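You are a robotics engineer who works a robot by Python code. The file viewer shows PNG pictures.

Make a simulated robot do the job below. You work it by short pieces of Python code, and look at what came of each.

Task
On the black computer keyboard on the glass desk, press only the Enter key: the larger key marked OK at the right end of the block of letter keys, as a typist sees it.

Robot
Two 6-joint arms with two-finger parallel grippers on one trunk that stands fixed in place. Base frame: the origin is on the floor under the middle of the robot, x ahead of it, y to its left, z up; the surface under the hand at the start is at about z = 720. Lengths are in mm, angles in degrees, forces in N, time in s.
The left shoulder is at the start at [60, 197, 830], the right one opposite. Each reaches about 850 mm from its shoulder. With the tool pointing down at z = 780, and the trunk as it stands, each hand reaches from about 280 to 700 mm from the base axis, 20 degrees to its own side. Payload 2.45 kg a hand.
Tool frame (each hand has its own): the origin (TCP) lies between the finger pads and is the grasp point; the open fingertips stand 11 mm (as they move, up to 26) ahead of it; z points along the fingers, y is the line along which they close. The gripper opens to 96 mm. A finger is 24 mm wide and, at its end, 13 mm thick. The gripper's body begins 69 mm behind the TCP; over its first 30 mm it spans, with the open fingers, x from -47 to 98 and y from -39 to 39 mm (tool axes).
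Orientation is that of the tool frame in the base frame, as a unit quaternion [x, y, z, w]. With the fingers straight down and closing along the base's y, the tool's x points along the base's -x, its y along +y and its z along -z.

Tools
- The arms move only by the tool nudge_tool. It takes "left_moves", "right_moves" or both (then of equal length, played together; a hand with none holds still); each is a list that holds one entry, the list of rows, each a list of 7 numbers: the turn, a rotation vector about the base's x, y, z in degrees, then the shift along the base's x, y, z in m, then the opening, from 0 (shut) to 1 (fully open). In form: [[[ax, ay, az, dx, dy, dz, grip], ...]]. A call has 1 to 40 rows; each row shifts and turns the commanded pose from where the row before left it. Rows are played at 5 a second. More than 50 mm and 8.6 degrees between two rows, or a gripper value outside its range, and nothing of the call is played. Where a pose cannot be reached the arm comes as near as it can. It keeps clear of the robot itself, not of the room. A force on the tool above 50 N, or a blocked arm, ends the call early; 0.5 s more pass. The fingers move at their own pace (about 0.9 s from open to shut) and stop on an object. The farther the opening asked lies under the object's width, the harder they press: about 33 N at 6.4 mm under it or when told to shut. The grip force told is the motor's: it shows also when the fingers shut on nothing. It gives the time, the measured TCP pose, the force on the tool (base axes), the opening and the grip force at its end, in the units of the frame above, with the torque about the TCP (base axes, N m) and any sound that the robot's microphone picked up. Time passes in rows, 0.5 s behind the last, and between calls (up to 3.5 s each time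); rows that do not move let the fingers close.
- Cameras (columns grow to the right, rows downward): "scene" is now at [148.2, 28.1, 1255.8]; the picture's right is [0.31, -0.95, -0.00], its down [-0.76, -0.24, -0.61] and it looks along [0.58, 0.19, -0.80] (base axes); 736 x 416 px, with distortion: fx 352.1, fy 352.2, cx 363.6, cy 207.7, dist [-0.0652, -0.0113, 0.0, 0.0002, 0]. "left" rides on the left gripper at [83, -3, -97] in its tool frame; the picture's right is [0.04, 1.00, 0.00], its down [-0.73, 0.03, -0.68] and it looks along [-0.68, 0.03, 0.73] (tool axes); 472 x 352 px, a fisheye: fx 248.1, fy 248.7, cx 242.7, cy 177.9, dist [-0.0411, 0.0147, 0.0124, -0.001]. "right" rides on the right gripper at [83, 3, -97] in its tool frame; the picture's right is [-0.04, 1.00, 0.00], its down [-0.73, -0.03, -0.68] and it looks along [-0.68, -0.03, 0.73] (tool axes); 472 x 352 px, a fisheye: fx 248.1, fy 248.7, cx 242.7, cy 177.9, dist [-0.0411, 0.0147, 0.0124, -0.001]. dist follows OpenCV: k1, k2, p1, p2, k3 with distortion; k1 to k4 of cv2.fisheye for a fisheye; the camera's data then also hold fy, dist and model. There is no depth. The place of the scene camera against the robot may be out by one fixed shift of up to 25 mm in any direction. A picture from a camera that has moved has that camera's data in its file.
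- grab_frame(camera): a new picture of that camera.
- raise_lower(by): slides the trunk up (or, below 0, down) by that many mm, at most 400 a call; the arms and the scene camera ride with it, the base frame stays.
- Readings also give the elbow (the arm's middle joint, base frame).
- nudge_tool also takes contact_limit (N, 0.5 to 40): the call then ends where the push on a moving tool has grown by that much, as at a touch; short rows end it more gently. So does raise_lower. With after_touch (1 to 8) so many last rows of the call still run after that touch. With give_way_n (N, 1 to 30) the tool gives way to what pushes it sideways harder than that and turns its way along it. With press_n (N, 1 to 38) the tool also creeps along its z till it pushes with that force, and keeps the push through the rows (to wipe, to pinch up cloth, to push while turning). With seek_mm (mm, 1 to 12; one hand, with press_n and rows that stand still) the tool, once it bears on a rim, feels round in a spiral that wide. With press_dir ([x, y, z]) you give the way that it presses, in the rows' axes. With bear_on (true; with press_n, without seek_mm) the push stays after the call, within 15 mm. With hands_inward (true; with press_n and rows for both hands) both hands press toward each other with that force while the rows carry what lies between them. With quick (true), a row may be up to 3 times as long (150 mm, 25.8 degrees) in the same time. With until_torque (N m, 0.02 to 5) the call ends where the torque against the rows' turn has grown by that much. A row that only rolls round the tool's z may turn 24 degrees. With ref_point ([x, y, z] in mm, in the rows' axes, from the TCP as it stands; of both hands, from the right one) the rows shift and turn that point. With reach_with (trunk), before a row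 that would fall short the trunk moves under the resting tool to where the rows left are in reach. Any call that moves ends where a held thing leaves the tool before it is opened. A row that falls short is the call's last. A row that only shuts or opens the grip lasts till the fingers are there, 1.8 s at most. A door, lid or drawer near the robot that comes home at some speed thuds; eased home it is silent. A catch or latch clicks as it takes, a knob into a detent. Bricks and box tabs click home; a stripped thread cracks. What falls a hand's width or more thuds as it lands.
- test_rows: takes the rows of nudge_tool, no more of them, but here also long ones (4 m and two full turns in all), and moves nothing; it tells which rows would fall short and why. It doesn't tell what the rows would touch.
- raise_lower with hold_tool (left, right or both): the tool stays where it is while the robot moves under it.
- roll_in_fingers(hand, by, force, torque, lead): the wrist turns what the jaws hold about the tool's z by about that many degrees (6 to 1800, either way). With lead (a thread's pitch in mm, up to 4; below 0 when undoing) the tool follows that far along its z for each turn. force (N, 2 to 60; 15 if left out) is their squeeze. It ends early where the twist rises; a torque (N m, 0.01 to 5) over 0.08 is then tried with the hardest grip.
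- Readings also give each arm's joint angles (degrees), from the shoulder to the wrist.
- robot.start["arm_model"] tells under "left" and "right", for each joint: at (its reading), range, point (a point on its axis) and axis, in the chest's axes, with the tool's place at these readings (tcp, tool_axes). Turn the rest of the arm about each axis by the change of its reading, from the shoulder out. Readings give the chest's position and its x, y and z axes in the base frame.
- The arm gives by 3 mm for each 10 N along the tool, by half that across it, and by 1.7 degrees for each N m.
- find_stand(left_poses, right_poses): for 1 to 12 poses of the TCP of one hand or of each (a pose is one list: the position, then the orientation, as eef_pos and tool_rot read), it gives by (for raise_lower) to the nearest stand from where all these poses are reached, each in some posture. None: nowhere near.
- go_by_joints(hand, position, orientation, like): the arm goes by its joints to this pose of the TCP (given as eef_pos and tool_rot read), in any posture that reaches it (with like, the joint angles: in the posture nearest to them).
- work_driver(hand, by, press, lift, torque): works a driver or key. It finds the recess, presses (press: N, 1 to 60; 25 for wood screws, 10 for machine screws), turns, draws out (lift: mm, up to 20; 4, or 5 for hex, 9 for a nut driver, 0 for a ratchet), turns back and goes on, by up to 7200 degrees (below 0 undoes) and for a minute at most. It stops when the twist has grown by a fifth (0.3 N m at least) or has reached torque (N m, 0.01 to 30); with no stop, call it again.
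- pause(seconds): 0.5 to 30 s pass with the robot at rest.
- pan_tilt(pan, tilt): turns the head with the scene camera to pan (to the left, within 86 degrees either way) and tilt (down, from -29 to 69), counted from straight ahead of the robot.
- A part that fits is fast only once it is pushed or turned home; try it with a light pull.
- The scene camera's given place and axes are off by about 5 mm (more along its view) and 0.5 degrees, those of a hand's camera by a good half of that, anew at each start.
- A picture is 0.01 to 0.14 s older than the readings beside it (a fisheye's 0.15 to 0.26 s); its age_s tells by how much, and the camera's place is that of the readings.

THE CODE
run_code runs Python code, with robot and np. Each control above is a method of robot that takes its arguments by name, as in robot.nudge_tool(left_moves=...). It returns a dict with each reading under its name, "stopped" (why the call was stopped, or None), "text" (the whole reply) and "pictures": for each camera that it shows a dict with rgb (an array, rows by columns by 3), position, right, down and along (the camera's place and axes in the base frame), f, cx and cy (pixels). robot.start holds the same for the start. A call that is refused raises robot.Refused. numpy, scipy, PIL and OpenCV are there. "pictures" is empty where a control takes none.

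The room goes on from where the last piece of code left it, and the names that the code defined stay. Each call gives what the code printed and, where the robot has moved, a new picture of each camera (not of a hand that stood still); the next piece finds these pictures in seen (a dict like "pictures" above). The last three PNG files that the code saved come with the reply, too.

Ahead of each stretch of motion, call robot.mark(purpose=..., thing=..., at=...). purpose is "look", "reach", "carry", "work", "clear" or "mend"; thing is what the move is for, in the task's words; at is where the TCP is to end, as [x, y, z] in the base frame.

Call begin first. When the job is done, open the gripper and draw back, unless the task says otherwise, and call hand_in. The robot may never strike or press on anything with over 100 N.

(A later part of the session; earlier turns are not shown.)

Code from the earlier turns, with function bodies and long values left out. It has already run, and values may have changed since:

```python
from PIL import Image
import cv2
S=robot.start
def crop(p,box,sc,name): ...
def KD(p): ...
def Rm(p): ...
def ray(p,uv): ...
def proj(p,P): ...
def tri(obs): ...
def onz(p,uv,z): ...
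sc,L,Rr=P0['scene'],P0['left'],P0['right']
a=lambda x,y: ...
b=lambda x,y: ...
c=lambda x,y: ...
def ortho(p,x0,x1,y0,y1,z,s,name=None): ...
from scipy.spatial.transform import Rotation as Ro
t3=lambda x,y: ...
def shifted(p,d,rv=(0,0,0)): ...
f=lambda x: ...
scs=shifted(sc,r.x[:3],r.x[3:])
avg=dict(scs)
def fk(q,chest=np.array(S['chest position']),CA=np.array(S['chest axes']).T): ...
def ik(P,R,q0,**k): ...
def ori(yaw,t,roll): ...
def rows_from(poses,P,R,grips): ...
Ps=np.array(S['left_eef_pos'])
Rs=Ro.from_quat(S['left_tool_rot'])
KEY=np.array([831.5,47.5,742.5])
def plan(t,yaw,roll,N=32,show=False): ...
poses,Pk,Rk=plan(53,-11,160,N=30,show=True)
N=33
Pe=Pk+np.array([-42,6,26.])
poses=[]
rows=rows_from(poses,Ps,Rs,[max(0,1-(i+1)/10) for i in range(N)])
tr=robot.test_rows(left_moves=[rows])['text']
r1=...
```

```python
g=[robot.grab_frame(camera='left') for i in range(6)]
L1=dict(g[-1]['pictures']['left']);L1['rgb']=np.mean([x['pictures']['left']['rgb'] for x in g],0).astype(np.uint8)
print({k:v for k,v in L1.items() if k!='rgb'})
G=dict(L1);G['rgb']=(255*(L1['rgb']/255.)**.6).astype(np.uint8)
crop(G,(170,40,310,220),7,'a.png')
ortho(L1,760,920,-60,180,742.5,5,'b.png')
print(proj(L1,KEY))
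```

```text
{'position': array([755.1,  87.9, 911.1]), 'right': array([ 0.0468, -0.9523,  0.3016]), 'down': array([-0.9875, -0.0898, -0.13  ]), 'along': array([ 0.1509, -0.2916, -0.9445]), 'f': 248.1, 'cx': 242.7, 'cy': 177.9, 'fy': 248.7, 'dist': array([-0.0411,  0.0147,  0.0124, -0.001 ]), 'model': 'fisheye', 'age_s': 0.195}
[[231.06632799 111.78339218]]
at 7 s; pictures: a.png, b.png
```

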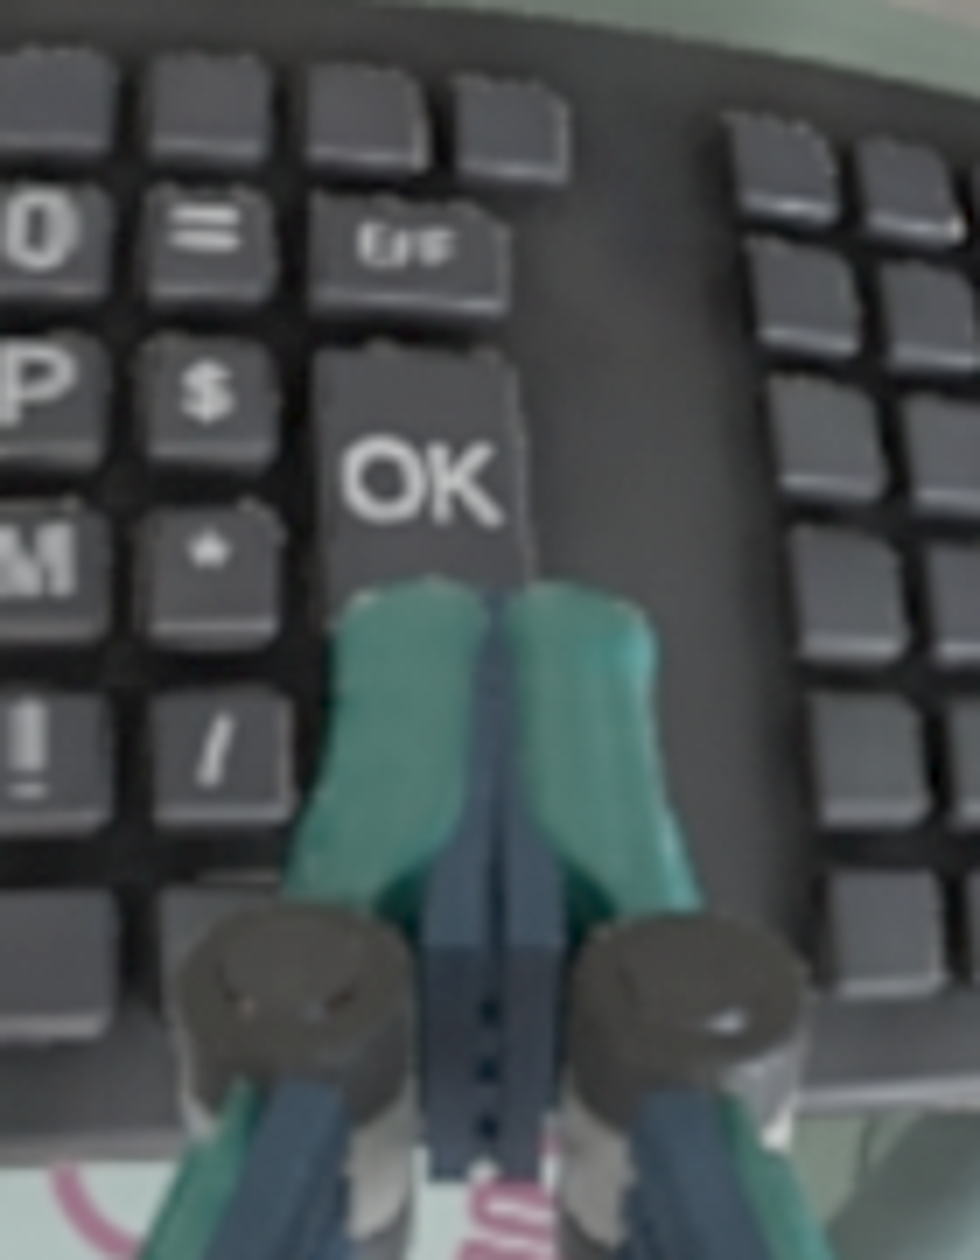

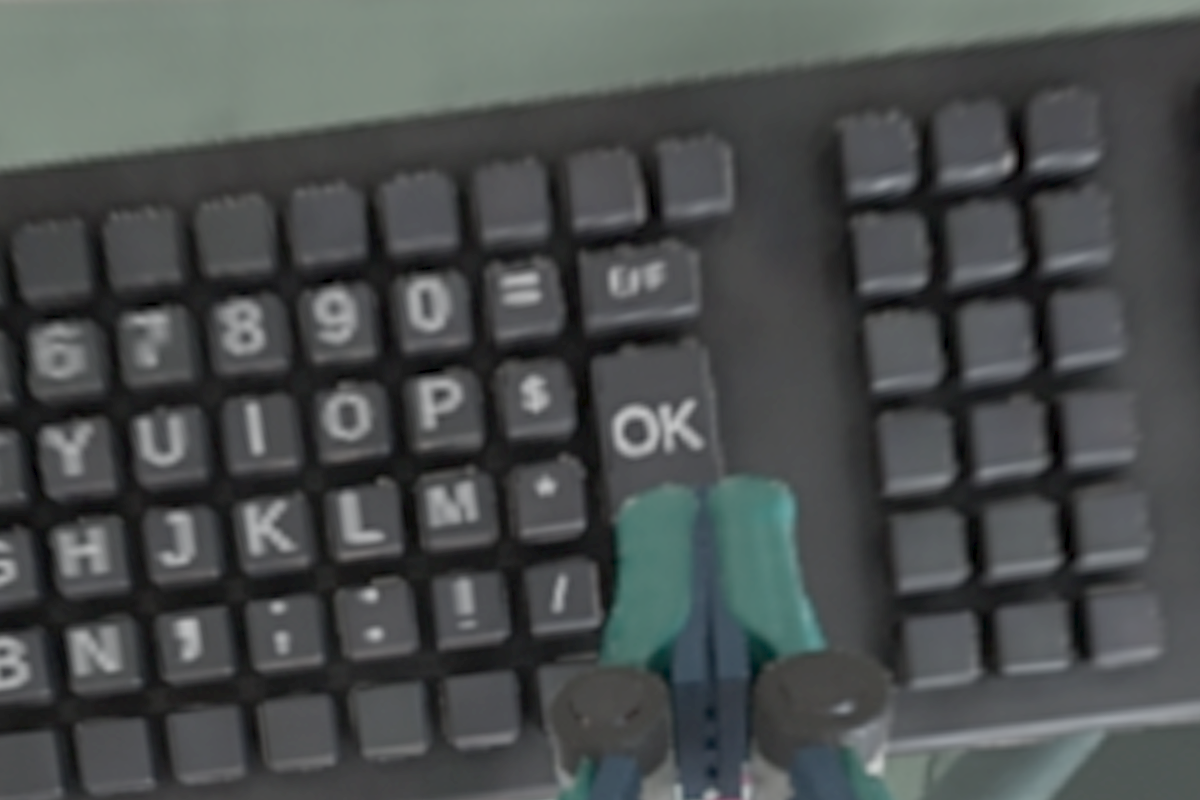

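```python
d=lambda x,y:(170+x/7-.5,40+y/7-.5)
print('OK',tri([(L,b(420,336)),(Rr,c(680,385)),(scs,a(762,228)),(L1,d(422,482))]))
print('OK L,L1',tri([(L,b(420,336)),(L1,d(422,482))]))
print('OK sc,L1',tri([(scs,a(762,228)),(L1,d(422,482))]))
print('EFF',tri([(scs,a(762,181)),(L1,d(408,245))]))
P1=np.array(r1['left_eef_pos']);R1=Ro.from_quat(r1['left_tool_rot'])
print(Pe,P1,np.degrees((R1*Rk.inv()).as_rotvec()))
def ontool(p,uv,x,P,R):
    o,dd=ray(p,uv);o=R.inv().apply(o-P);dd=R.inv().apply(dd);return (o+dd*(x-o[0])/dd[0]).round(1)
for nm,uv in dict(tipmid=d(495,590),tipL=d(335,620),tipR=d(655,630),tipL2=d(420,578),padtop=d(490,945),sideL=d(285,890)).items():
    print(nm,[ontool(L1,uv,x,P1,R1).tolist() for x in (12,9)])
print('pad bottom rear',ontool(L1,d(487,1178),-12,P1,R1))
for x in (14,17,20):print('knuckle',x,ontool(L1,d(290,985),x,P1,R1),ontool(L1,d(175,985),x,P1,R1),ontool(L1,d(690,990),x,P1,R1))
for z in (740,743,746):
    print(z,[onz(L1,d(*uv),z).tolist() for uv in [(422,482),(315,348),(515,352),(535,590),(328,620),(280,520)]])
```

```text
OK (array([833.8,  47.8, 741.5]), [1.5, 0.5, 0.1, 1.1])
OK L,L1 (array([835.4,  46.9, 739.5]), [1.1, 1.1])
OK sc,L1 (array([835.2,  48.1, 740.5]), [0.1, 0.1])
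EFF (array([865.4,  52.5, 740.7]), [0.4, 0.4])
[781.44744536  51.58807313 791.72715866] [780.1  51.7 789.6] [ 0.12928217  0.21373133 -0.24826638]
tipmid [[12.0, -1.0, 23.9], [9.0, -0.9, 29.0]]
tipL [[12.0, -13.5, 18.5], [9.0, -14.0, 23.4]]
tipR [[12.0, 11.7, 18.6], [9.0, 12.3, 23.6]]
tipL2 [[12.0, -7.1, 25.5], [9.0, -7.3, 30.7]]
padtop [[12.0, -0.9, -19.2], [9.0, -0.8, -15.8]]
sideL [[12.0, -14.0, -14.6], [9.0, -14.5, -11.0]]
pad bottom rear [-12.   -0.3 -17.5]
knuckle 14 [ 14.  -12.5 -25.4] [ 14.  -19.3 -25.7] [ 14.   10.9 -24.8]
knuckle 17 [ 17.  -12.1 -28.6] [ 17.  -18.6 -28.9] [ 17.   10.3 -28. ]
knuckle 20 [ 20.  -11.7 -31.7] [ 20.  -17.9 -32. ] [ 20.    9.7 -31.1]
740 [[835.4, 48.1, 740.0], [850.1, 61.5, 740.0], [854.1, 38.3, 740.0], [824.6, 34.5, 740.0], [817.7, 57.3, 740.0], [828.3, 63.4, 740.0]]
743 [[834.0, 48.8, 743.0], [848.4, 62.0, 743.0], [852.4, 39.2, 743.0], [823.4, 35.5, 743.0], [816.6, 57.8, 743.0], [827.1, 63.9, 743.0]]
746 [[832.6, 49.5, 746.0], [846.7, 62.5, 746.0], [850.6, 40.0, 746.0], [822.2, 36.4, 746.0], [815.5, 58.3, 746.0], [825.8, 64.3, 746.0]]
at 7 s; pictures: none, as the robot has not moved
```

```python
KEY=np.array([834.5,48.3,741.])
TIP=np.array([-12,-10,24.5])
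Pc=KEY-R1.apply(TIP);Ph=Pc+[0,0,9];print(Pc,Ph,Ph-P1)
D=Ph-P1;n=5
fx=np.array([.18,.45,.72,.92,1]);fz=np.array([.08,.25,.52,.82,1])
poses=[(P1+D*np.array([a_,a_,b_]),R1) for a_,b_ in zip(fx,fz)]
rows=rows_from(poses,P1,R1,[0]*n)
tr=robot.test_rows(left_moves=[rows+[[0,0,0,0,0,-.018,0]]])['text'];print(tr)
if 'every row is in reach' in tr:
    robot.mark(purpose='reach',thing='Enter key marked OK',at=Ph.round(1).tolist())
    r2=robot.nudge_tool(left_moves=[rows]);print(r2['text'])
```

```text
[823.05029627  45.14041212 767.51737711] [823.05029627  45.14041212 776.51737711] [ 42.95029627  -6.55958788 -13.08262289]
every row is in reach
time: 9.3
left_eef_pos: [824.1, 45.0, 780.0]
left_tool_rot: [0.893, 0.069, 0.428, 0.119]
left_contact_force: [-0.2, 0.2, -0.6]
left_wrist_torque: [0.03, 0.01, -0.01]
left_width: 0.0
left_grip_force: 25.6
left_joint angles: [-13.4, 68.0, 0.0, 39.4, -33.4, 26.2, -143.4]
left_elbow: [376.0, 158.3, 942.8]
right_eef_pos: [524.8, -150.4, 1004.9]
right_tool_rot: [-0.001, 1.0, 0.0, -0.001]
right_contact_force: [0.0, 0.4, -0.1]
right_wrist_torque: [0.04, 0.01, -0.01]
right_width: 96.1
right_grip_force: 0.0
right_joint angles: [-21.3, 38.5, 0.0, 34.1, -20.4, 113.6, 14.1]
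right_elbow: [281.2, -198.6, 1082.8]
left joints allow a turn about the tool's z of: [30.0, -310.0]
trunk travel left (down, up): [-305.0, 285.0]
chest position: [0.3, 0.1, 827.4]
chest axes: [[1.0, 0.0, -0.0008], [0.0, 1.0, 0.0], [0.0008, 0.0, 1.0]]
head pan, tilt: [17.8, 52.6]
at 9 s; pictures: scene, left
```

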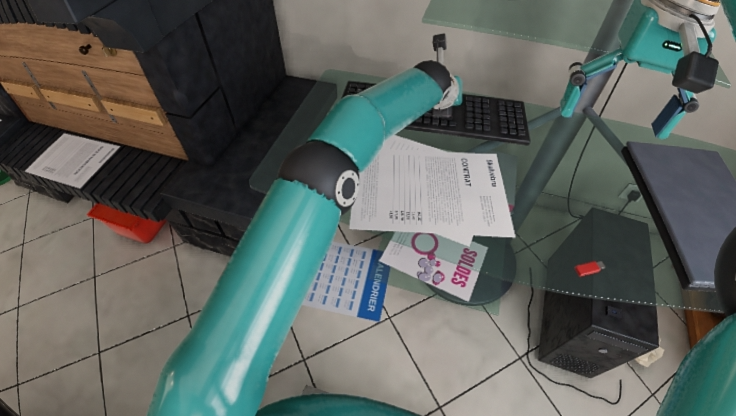

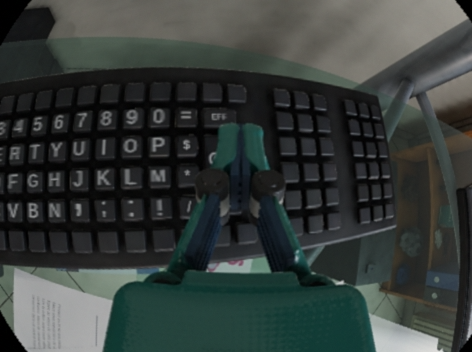

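```python
g=[robot.grab_frame(camera='left') for i in range(6)]
L2=dict(g[-1]['pictures']['left']);L2['rgb']=np.mean([x['pictures']['left']['rgb'] for x in g],0).astype(np.uint8)
P2=np.array(r2['left_eef_pos']);R2=Ro.from_quat(r2['left_tool_rot'])
print('tip',P2+R2.apply(TIP), L2['position'])
for z in (735,738,741,744,747):
    A=ortho(L1,800,880,66,150,z,4).mean(2).astype(np.float32);B=ortho(L2,800,880,66,150,z,4).mean(2).astype(np.float32)
    m=cv2.matchTemplate(B,A[24:-24,24:-24],cv2.TM_CCOEFF_NORMED);i,j=np.unravel_index(m.argmax(),m.shape)
    print(z,'shift x,y',-(i-24)/4,-(j-24)/4,m.max().round(3))
im=ortho(L2,780,900,-30,130,741,7).copy()
for v,col in (((-12,-13.5,24.5),(255,0,0)),((-12,-.9,24.5),(255,255,0)),((-12,11.7,24.5),(0,128,255))):
    X=P2+R2.apply(v);print(X.round(1));cv2.circle(im,(int((130-X[1])*7),int((900-X[0])*7)),5,col,-1)
cv2.circle(im,(int((130-KEY[1])*7),int((900-KEY[0])*7)),9,(255,255,255),2)
Image.fromarray(im).save('a.png')
```

```text
tip [835.5377448   48.15732401 753.47719285] [797.9  82.3 901.6]
735 shift x,y -0.75 0.75 0.97
738 shift x,y 0.0 0.75 0.969
741 shift x,y 0.75 0.5 0.97
744 shift x,y 1.5 0.25 0.968
747 shift x,y 2.0 0.25 0.97
[835.5  51.5 752.5]
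[835.7  39.4 755.9]
[836.   27.3 759.4]
at 9 s; pictures: a.png
```

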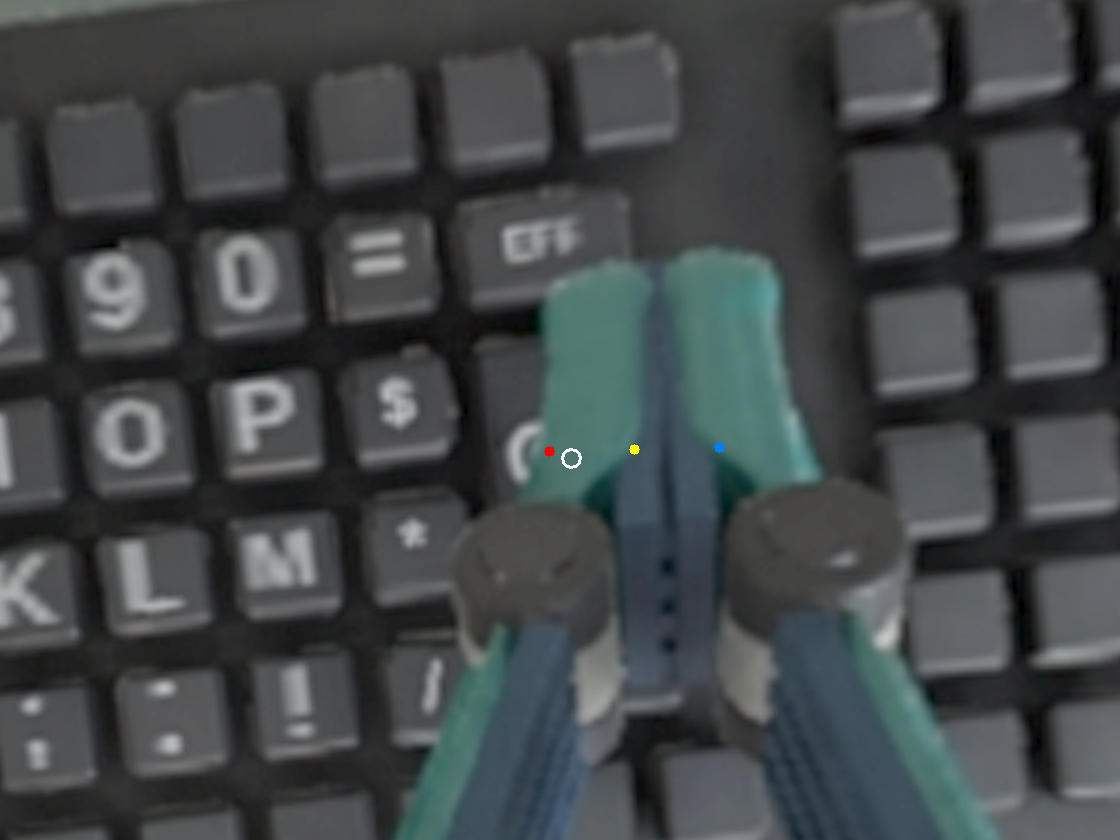

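```python
down=[3,3,2]+[1]*16
rows=[[0,0,0,0,0,-x/1000,0] for x in down]+[[0,0,0,0,0,.010,0],[0,0,0,0,0,.010,0]]
robot.mark(purpose='work',thing='Enter key marked OK',at=(P2+[0,0,-17]).round(1).tolist())
r3=robot.nudge_tool(left_moves=[rows],contact_limit=4,after_touch=2);print(r3['text'])
```

```text
time: 14.1
left_eef_pos: [823.9, 45.8, 782.7]
left_tool_rot: [0.893, 0.069, 0.428, 0.119]
left_contact_force: [0.1, -0.2, 0.4]
left_wrist_torque: [0.01, 0.01, -0.02]
left_width: 0.0
left_grip_force: 25.4
left_joint angles: [-13.5, 67.7, 0.0, 39.6, -33.4, 26.4, -143.4]
left_elbow: [373.7, 156.7, 941.3]
right_eef_pos: [524.9, -150.5, 1004.8]
right_tool_rot: [-0.001, 1.0, 0.0, -0.001]
right_contact_force: [0.0, 0.7, -0.5]
right_wrist_torque: [-0.01, 0.01, 0.01]
right_width: 96.1
right_grip_force: 0.1
right_joint angles: [-21.3, 38.5, 0.0, 34.1, -20.4, 113.6, 14.1]
right_elbow: [281.2, -198.6, 1082.8]
left joints allow a turn about the tool's z of: [30.0, -310.0]
a touch in row 17; it went on from row 20
trunk travel left (down, up): [-305.0, 285.0]
chest position: [0.4, 0.1, 827.4]
chest axes: [[1.0, 0.0, -0.001], [0.0, 1.0, 0.0001], [0.001, -0.0001, 1.0]]
head pan, tilt: [17.8, 52.6]
heard: click
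at 14 s; pictures: scene
```

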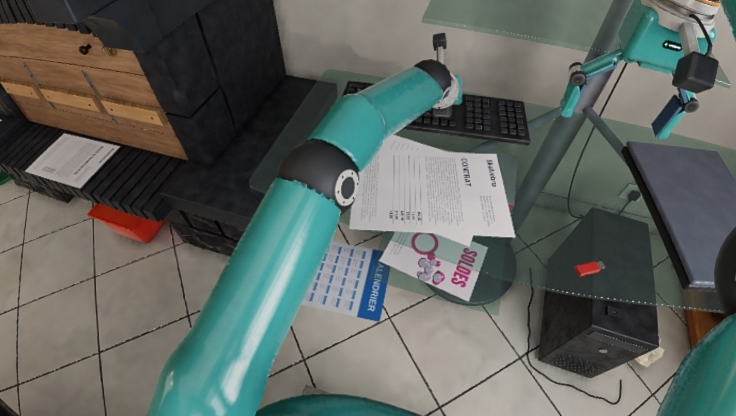

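```python
P3=np.array(r3['left_eef_pos']);R3=Ro.from_quat(r3['left_tool_rot'])
Pe=np.array([630,105,835.]);N=11;poses=[];q=np.array(r3['left_joint angles'],float);ok=True
ax=Ro.from_euler('z',-11,degrees=True).apply([0,1,0])
for i in range(1,N+1):
    u=i/N;s=u-np.sin(2*np.pi*u)/(2*np.pi)*.6
    p=P3+(Pe-P3)*np.array([s,s,.3*s+.7*s**3]);r=Ro.from_rotvec(ax*np.radians(15*s))*R3
    poses.append((p,r));q,e=ik(p,r,q);cam=p+r.apply([83,-3,-97]);print(q.round(0),p.round(0),cam.round(0))
    if cam[0]>650 and cam[2]>930: ok=False
rows=rows_from(poses,P3,R3,[0,0,0,0,.15,.35,.55,.75,.9,1,1])
tr=robot.test_rows(left_moves=[rows])['text'];print(tr,ok)
if ok and 'every row is in reach' in tr:
    robot.mark(purpose='clear',thing='Enter key marked OK',at=Pe.tolist())
    r4=robot.nudge_tool(left_moves=[rows]);print(r4['text'])
```

```text
[ -13.   66.    0.   43.  -35.   25. -142.] [816.  48. 783.] [793.  84. 904.]
[ -13.   63.    0.   49.  -37.   24. -139.] [805.  51. 784.] [784.  87. 905.]
[ -14.   59.    0.   56.  -41.   23. -135.] [789.  56. 786.] [771.  92. 907.]
[ -14.   54.    0.   64.  -44.   22. -131.] [767.  63. 788.] [752.  98. 910.]
[ -14.   49.   -0.   72.  -47.   22. -128.] [741.  71. 792.] [730. 105. 915.]
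[ -14.   44.   -0.   79.  -47.   23. -126.] [713.  80. 799.] [707. 113. 922.]
[ -15.   40.   -0.   84.  -47.   24. -126.] [687.  88. 807.] [685. 120. 930.]
[ -15.   36.   -0.   88.  -45.   25. -127.] [665.  94. 816.] [666. 126. 940.]
[ -15.   33.    0.   91.  -43.   27. -129.] [648.  99. 824.] [653. 130. 948.]
[ -16.   31.    0.   93.  -42.   28. -130.] [638. 103. 830.] [644. 133. 954.]
[ -16.   30.    0.   93.  -41.   29. -130.] [630. 105. 835.] [637. 135. 959.]
every row is in reach False
at 14 s; pictures: scene
```

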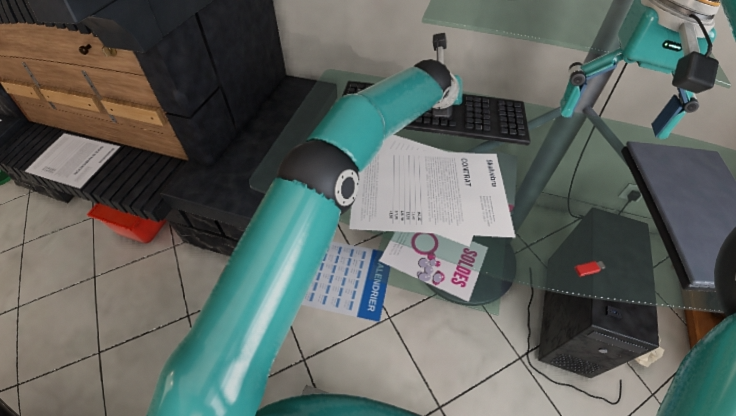

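```python
Pe=np.array([630,105,808.]);N=11;poses=[];q=np.array(r3['left_joint angles'],float);ok=True
for i in range(1,N+1):
    u=i/N;s=u-np.sin(2*np.pi*u)/(2*np.pi)*.6
    p=P3+(Pe-P3)*np.array([s,s,s**.7]);r=Ro.from_rotvec(ax*np.radians(10*s))*R3
    poses.append((p,r));q,e=ik(p,r,q);cam=p+r.apply([83,-3,-97]);print(q.round(0),p.round(0),cam.round(0))
    if cam[0]>650 and cam[2]>930: ok=False
rows=rows_from(poses,P3,R3,[0,0,0,0,.15,.35,.55,.75,.9,1,1])
tr=robot.test_rows(left_moves=[rows])['text'];print(tr,ok)
if ok and 'every row is in reach' in tr:
    robot.mark(purpose='clear',thing='Enter key marked OK',at=Pe.tolist())
    r4=robot.nudge_tool(left_moves=[rows]);print(r4['text'])
    L3=robot.grab_frame(camera='left')['pictures']['left']
    Image.fromarray(np.vstack([ortho(L1,720,940,-160,330,740,2),ortho(L3,720,940,-160,330,740,2)])).save('a.png')
```

```text
[ -13.   66.   -0.   43.  -35.   25. -142.] [816.  48. 785.] [793.  84. 906.]
[ -14.   62.   -0.   49.  -38.   24. -138.] [805.  51. 788.] [783.  88. 908.]
[ -14.   58.    0.   57.  -42.   22. -133.] [789.  56. 790.] [769.  92. 911.]
[ -14.   53.    0.   65.  -47.   21. -128.] [767.  63. 793.] [749.  98. 915.]
[ -14.   48.    0.   74.  -52.   20. -122.] [741.  71. 797.] [726. 106. 919.]
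[ -14.   43.    0.   82.  -57.   19. -117.] [713.  80. 800.] [701. 114. 922.]
[ -14.   39.    0.   88.  -60.   19. -113.] [687.  88. 803.] [677. 121. 925.]
[ -14.   35.    0.   94.  -61.   19. -111.] [665.  94. 805.] [658. 128. 928.]
[ -14.   33.    0.   97.  -62.   19. -110.] [648.  99. 806.] [643. 132. 930.]
[ -14.   31.   -0.  100.  -62.   19. -110.] [638. 103. 807.] [634. 135. 931.]
[ -14.   30.   -0.  101.  -63.   19. -109.] [630. 105. 808.] [627. 137. 931.]
every row is in reach True
time: 16.6
left_eef_pos: [629.6, 103.9, 805.9]
left_tool_rot: [0.928, 0.072, 0.353, 0.097]
left_contact_force: [-0.5, 0.8, -0.3]
left_wrist_torque: [0.02, 0.01, 0.0]
left_width: 96.1
left_grip_force: 0.0
left_joint angles: [-14.5, 29.8, 0.0, 101.9, -64.9, 18.9, -107.0]
left_elbow: [249.1, 245.7, 1102.6]
right_eef_pos: [524.6, -150.4, 1004.9]
right_tool_rot: [-0.001, 1.0, 0.0, -0.001]
right_contact_force: [-0.2, -0.2, -0.1]
right_wrist_torque: [0.0, -0.02, 0.0]
right_width: 96.1
right_grip_force: 0.0
right_joint angles: [-21.3, 38.5, 0.0, 34.1, -20.4, 113.6, 14.1]
right_elbow: [281.2, -198.6, 1082.8]
left joints allow a turn about the tool's z of: [60.0, -280.0]
trunk travel left (down, up): [-305.0, 285.0]
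chest position: [0.2, 0.1, 827.4]
chest axes: [[1.0, 0.0, -0.0007], [0.0, 1.0, 0.0], [0.0007, 0.0, 1.0]]
head pan, tilt: [17.8, 52.6]
at 17 s; pictures: scene, left, a.png
```

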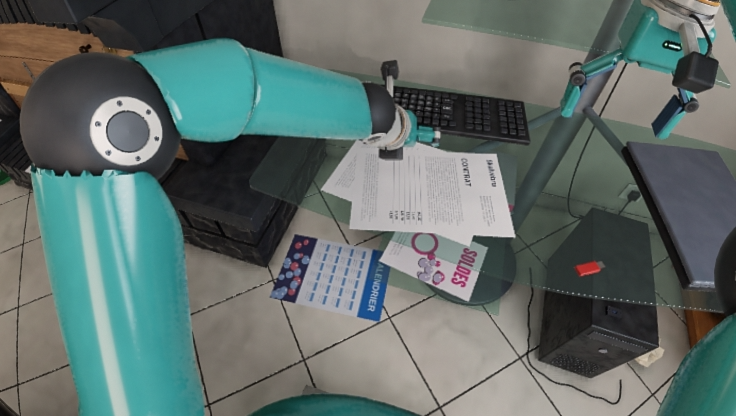

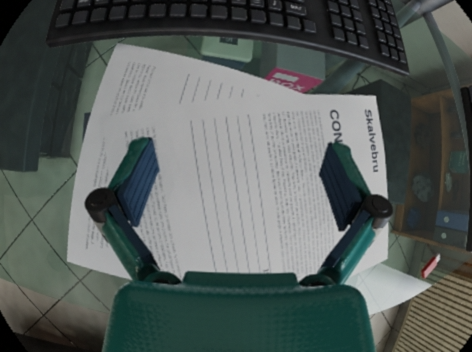

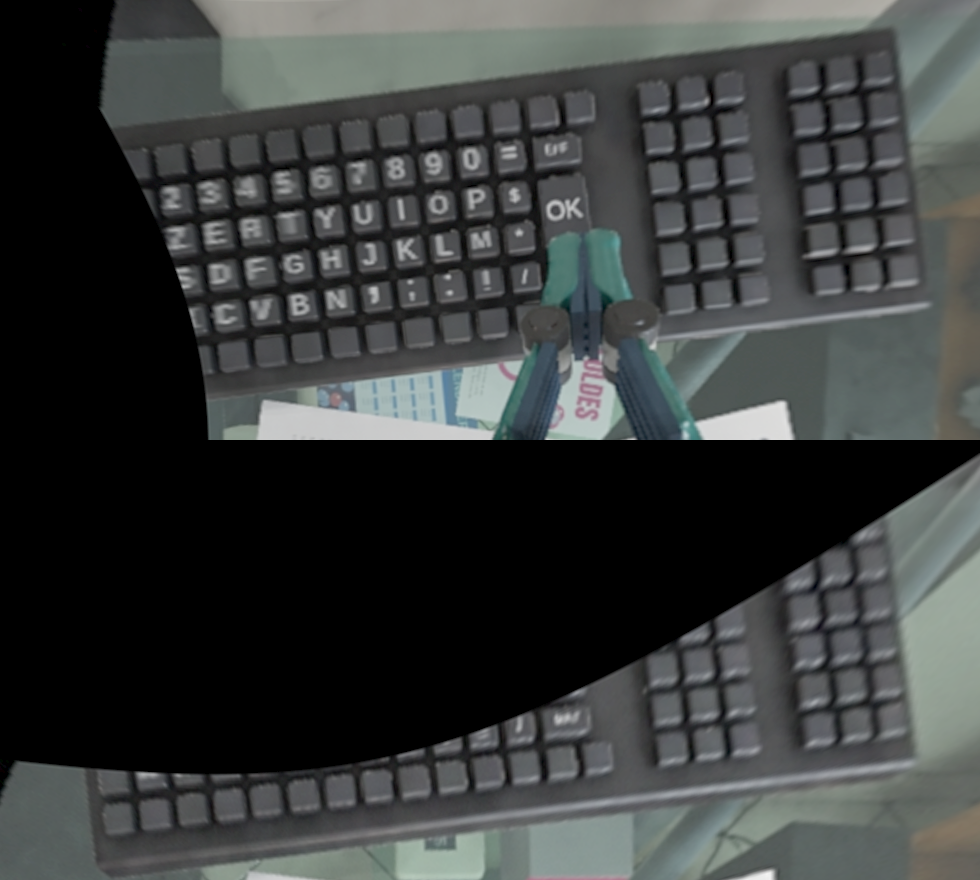

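```python
fin=np.mean([robot.grab_frame(camera='scene')['pictures']['scene']['rgb'] for i in range(6)],0).astype(np.uint8)
im=np.vstack([avg['rgb'][80:155,390:540],fin[80:155,390:540]])
Image.fromarray((255*(im/255.)**.7).astype(np.uint8)).resize((150*7,150*7),Image.BICUBIC).save('a.png')
```

```text
at 17 s; pictures: a.png
```

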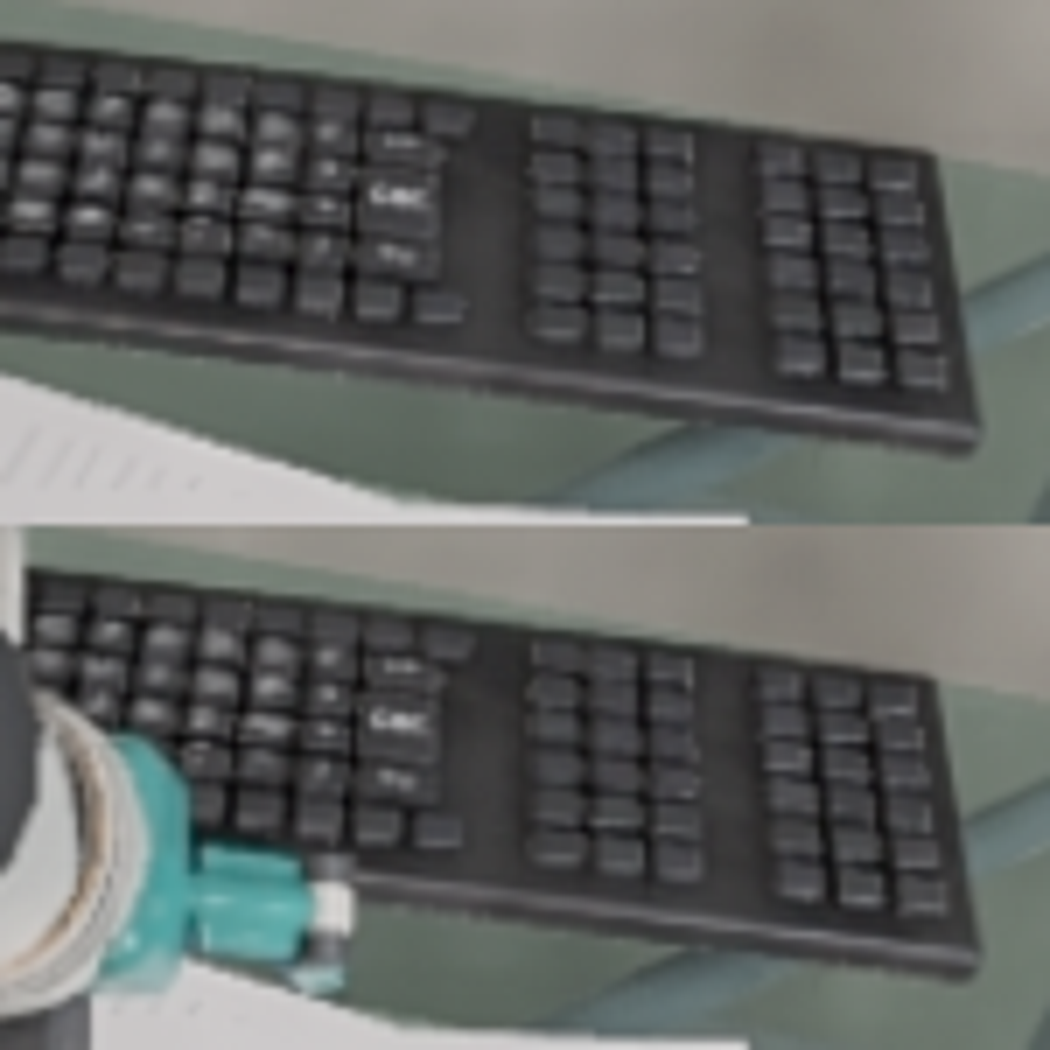

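Request:
hand_in()

```text
Handed in.
```

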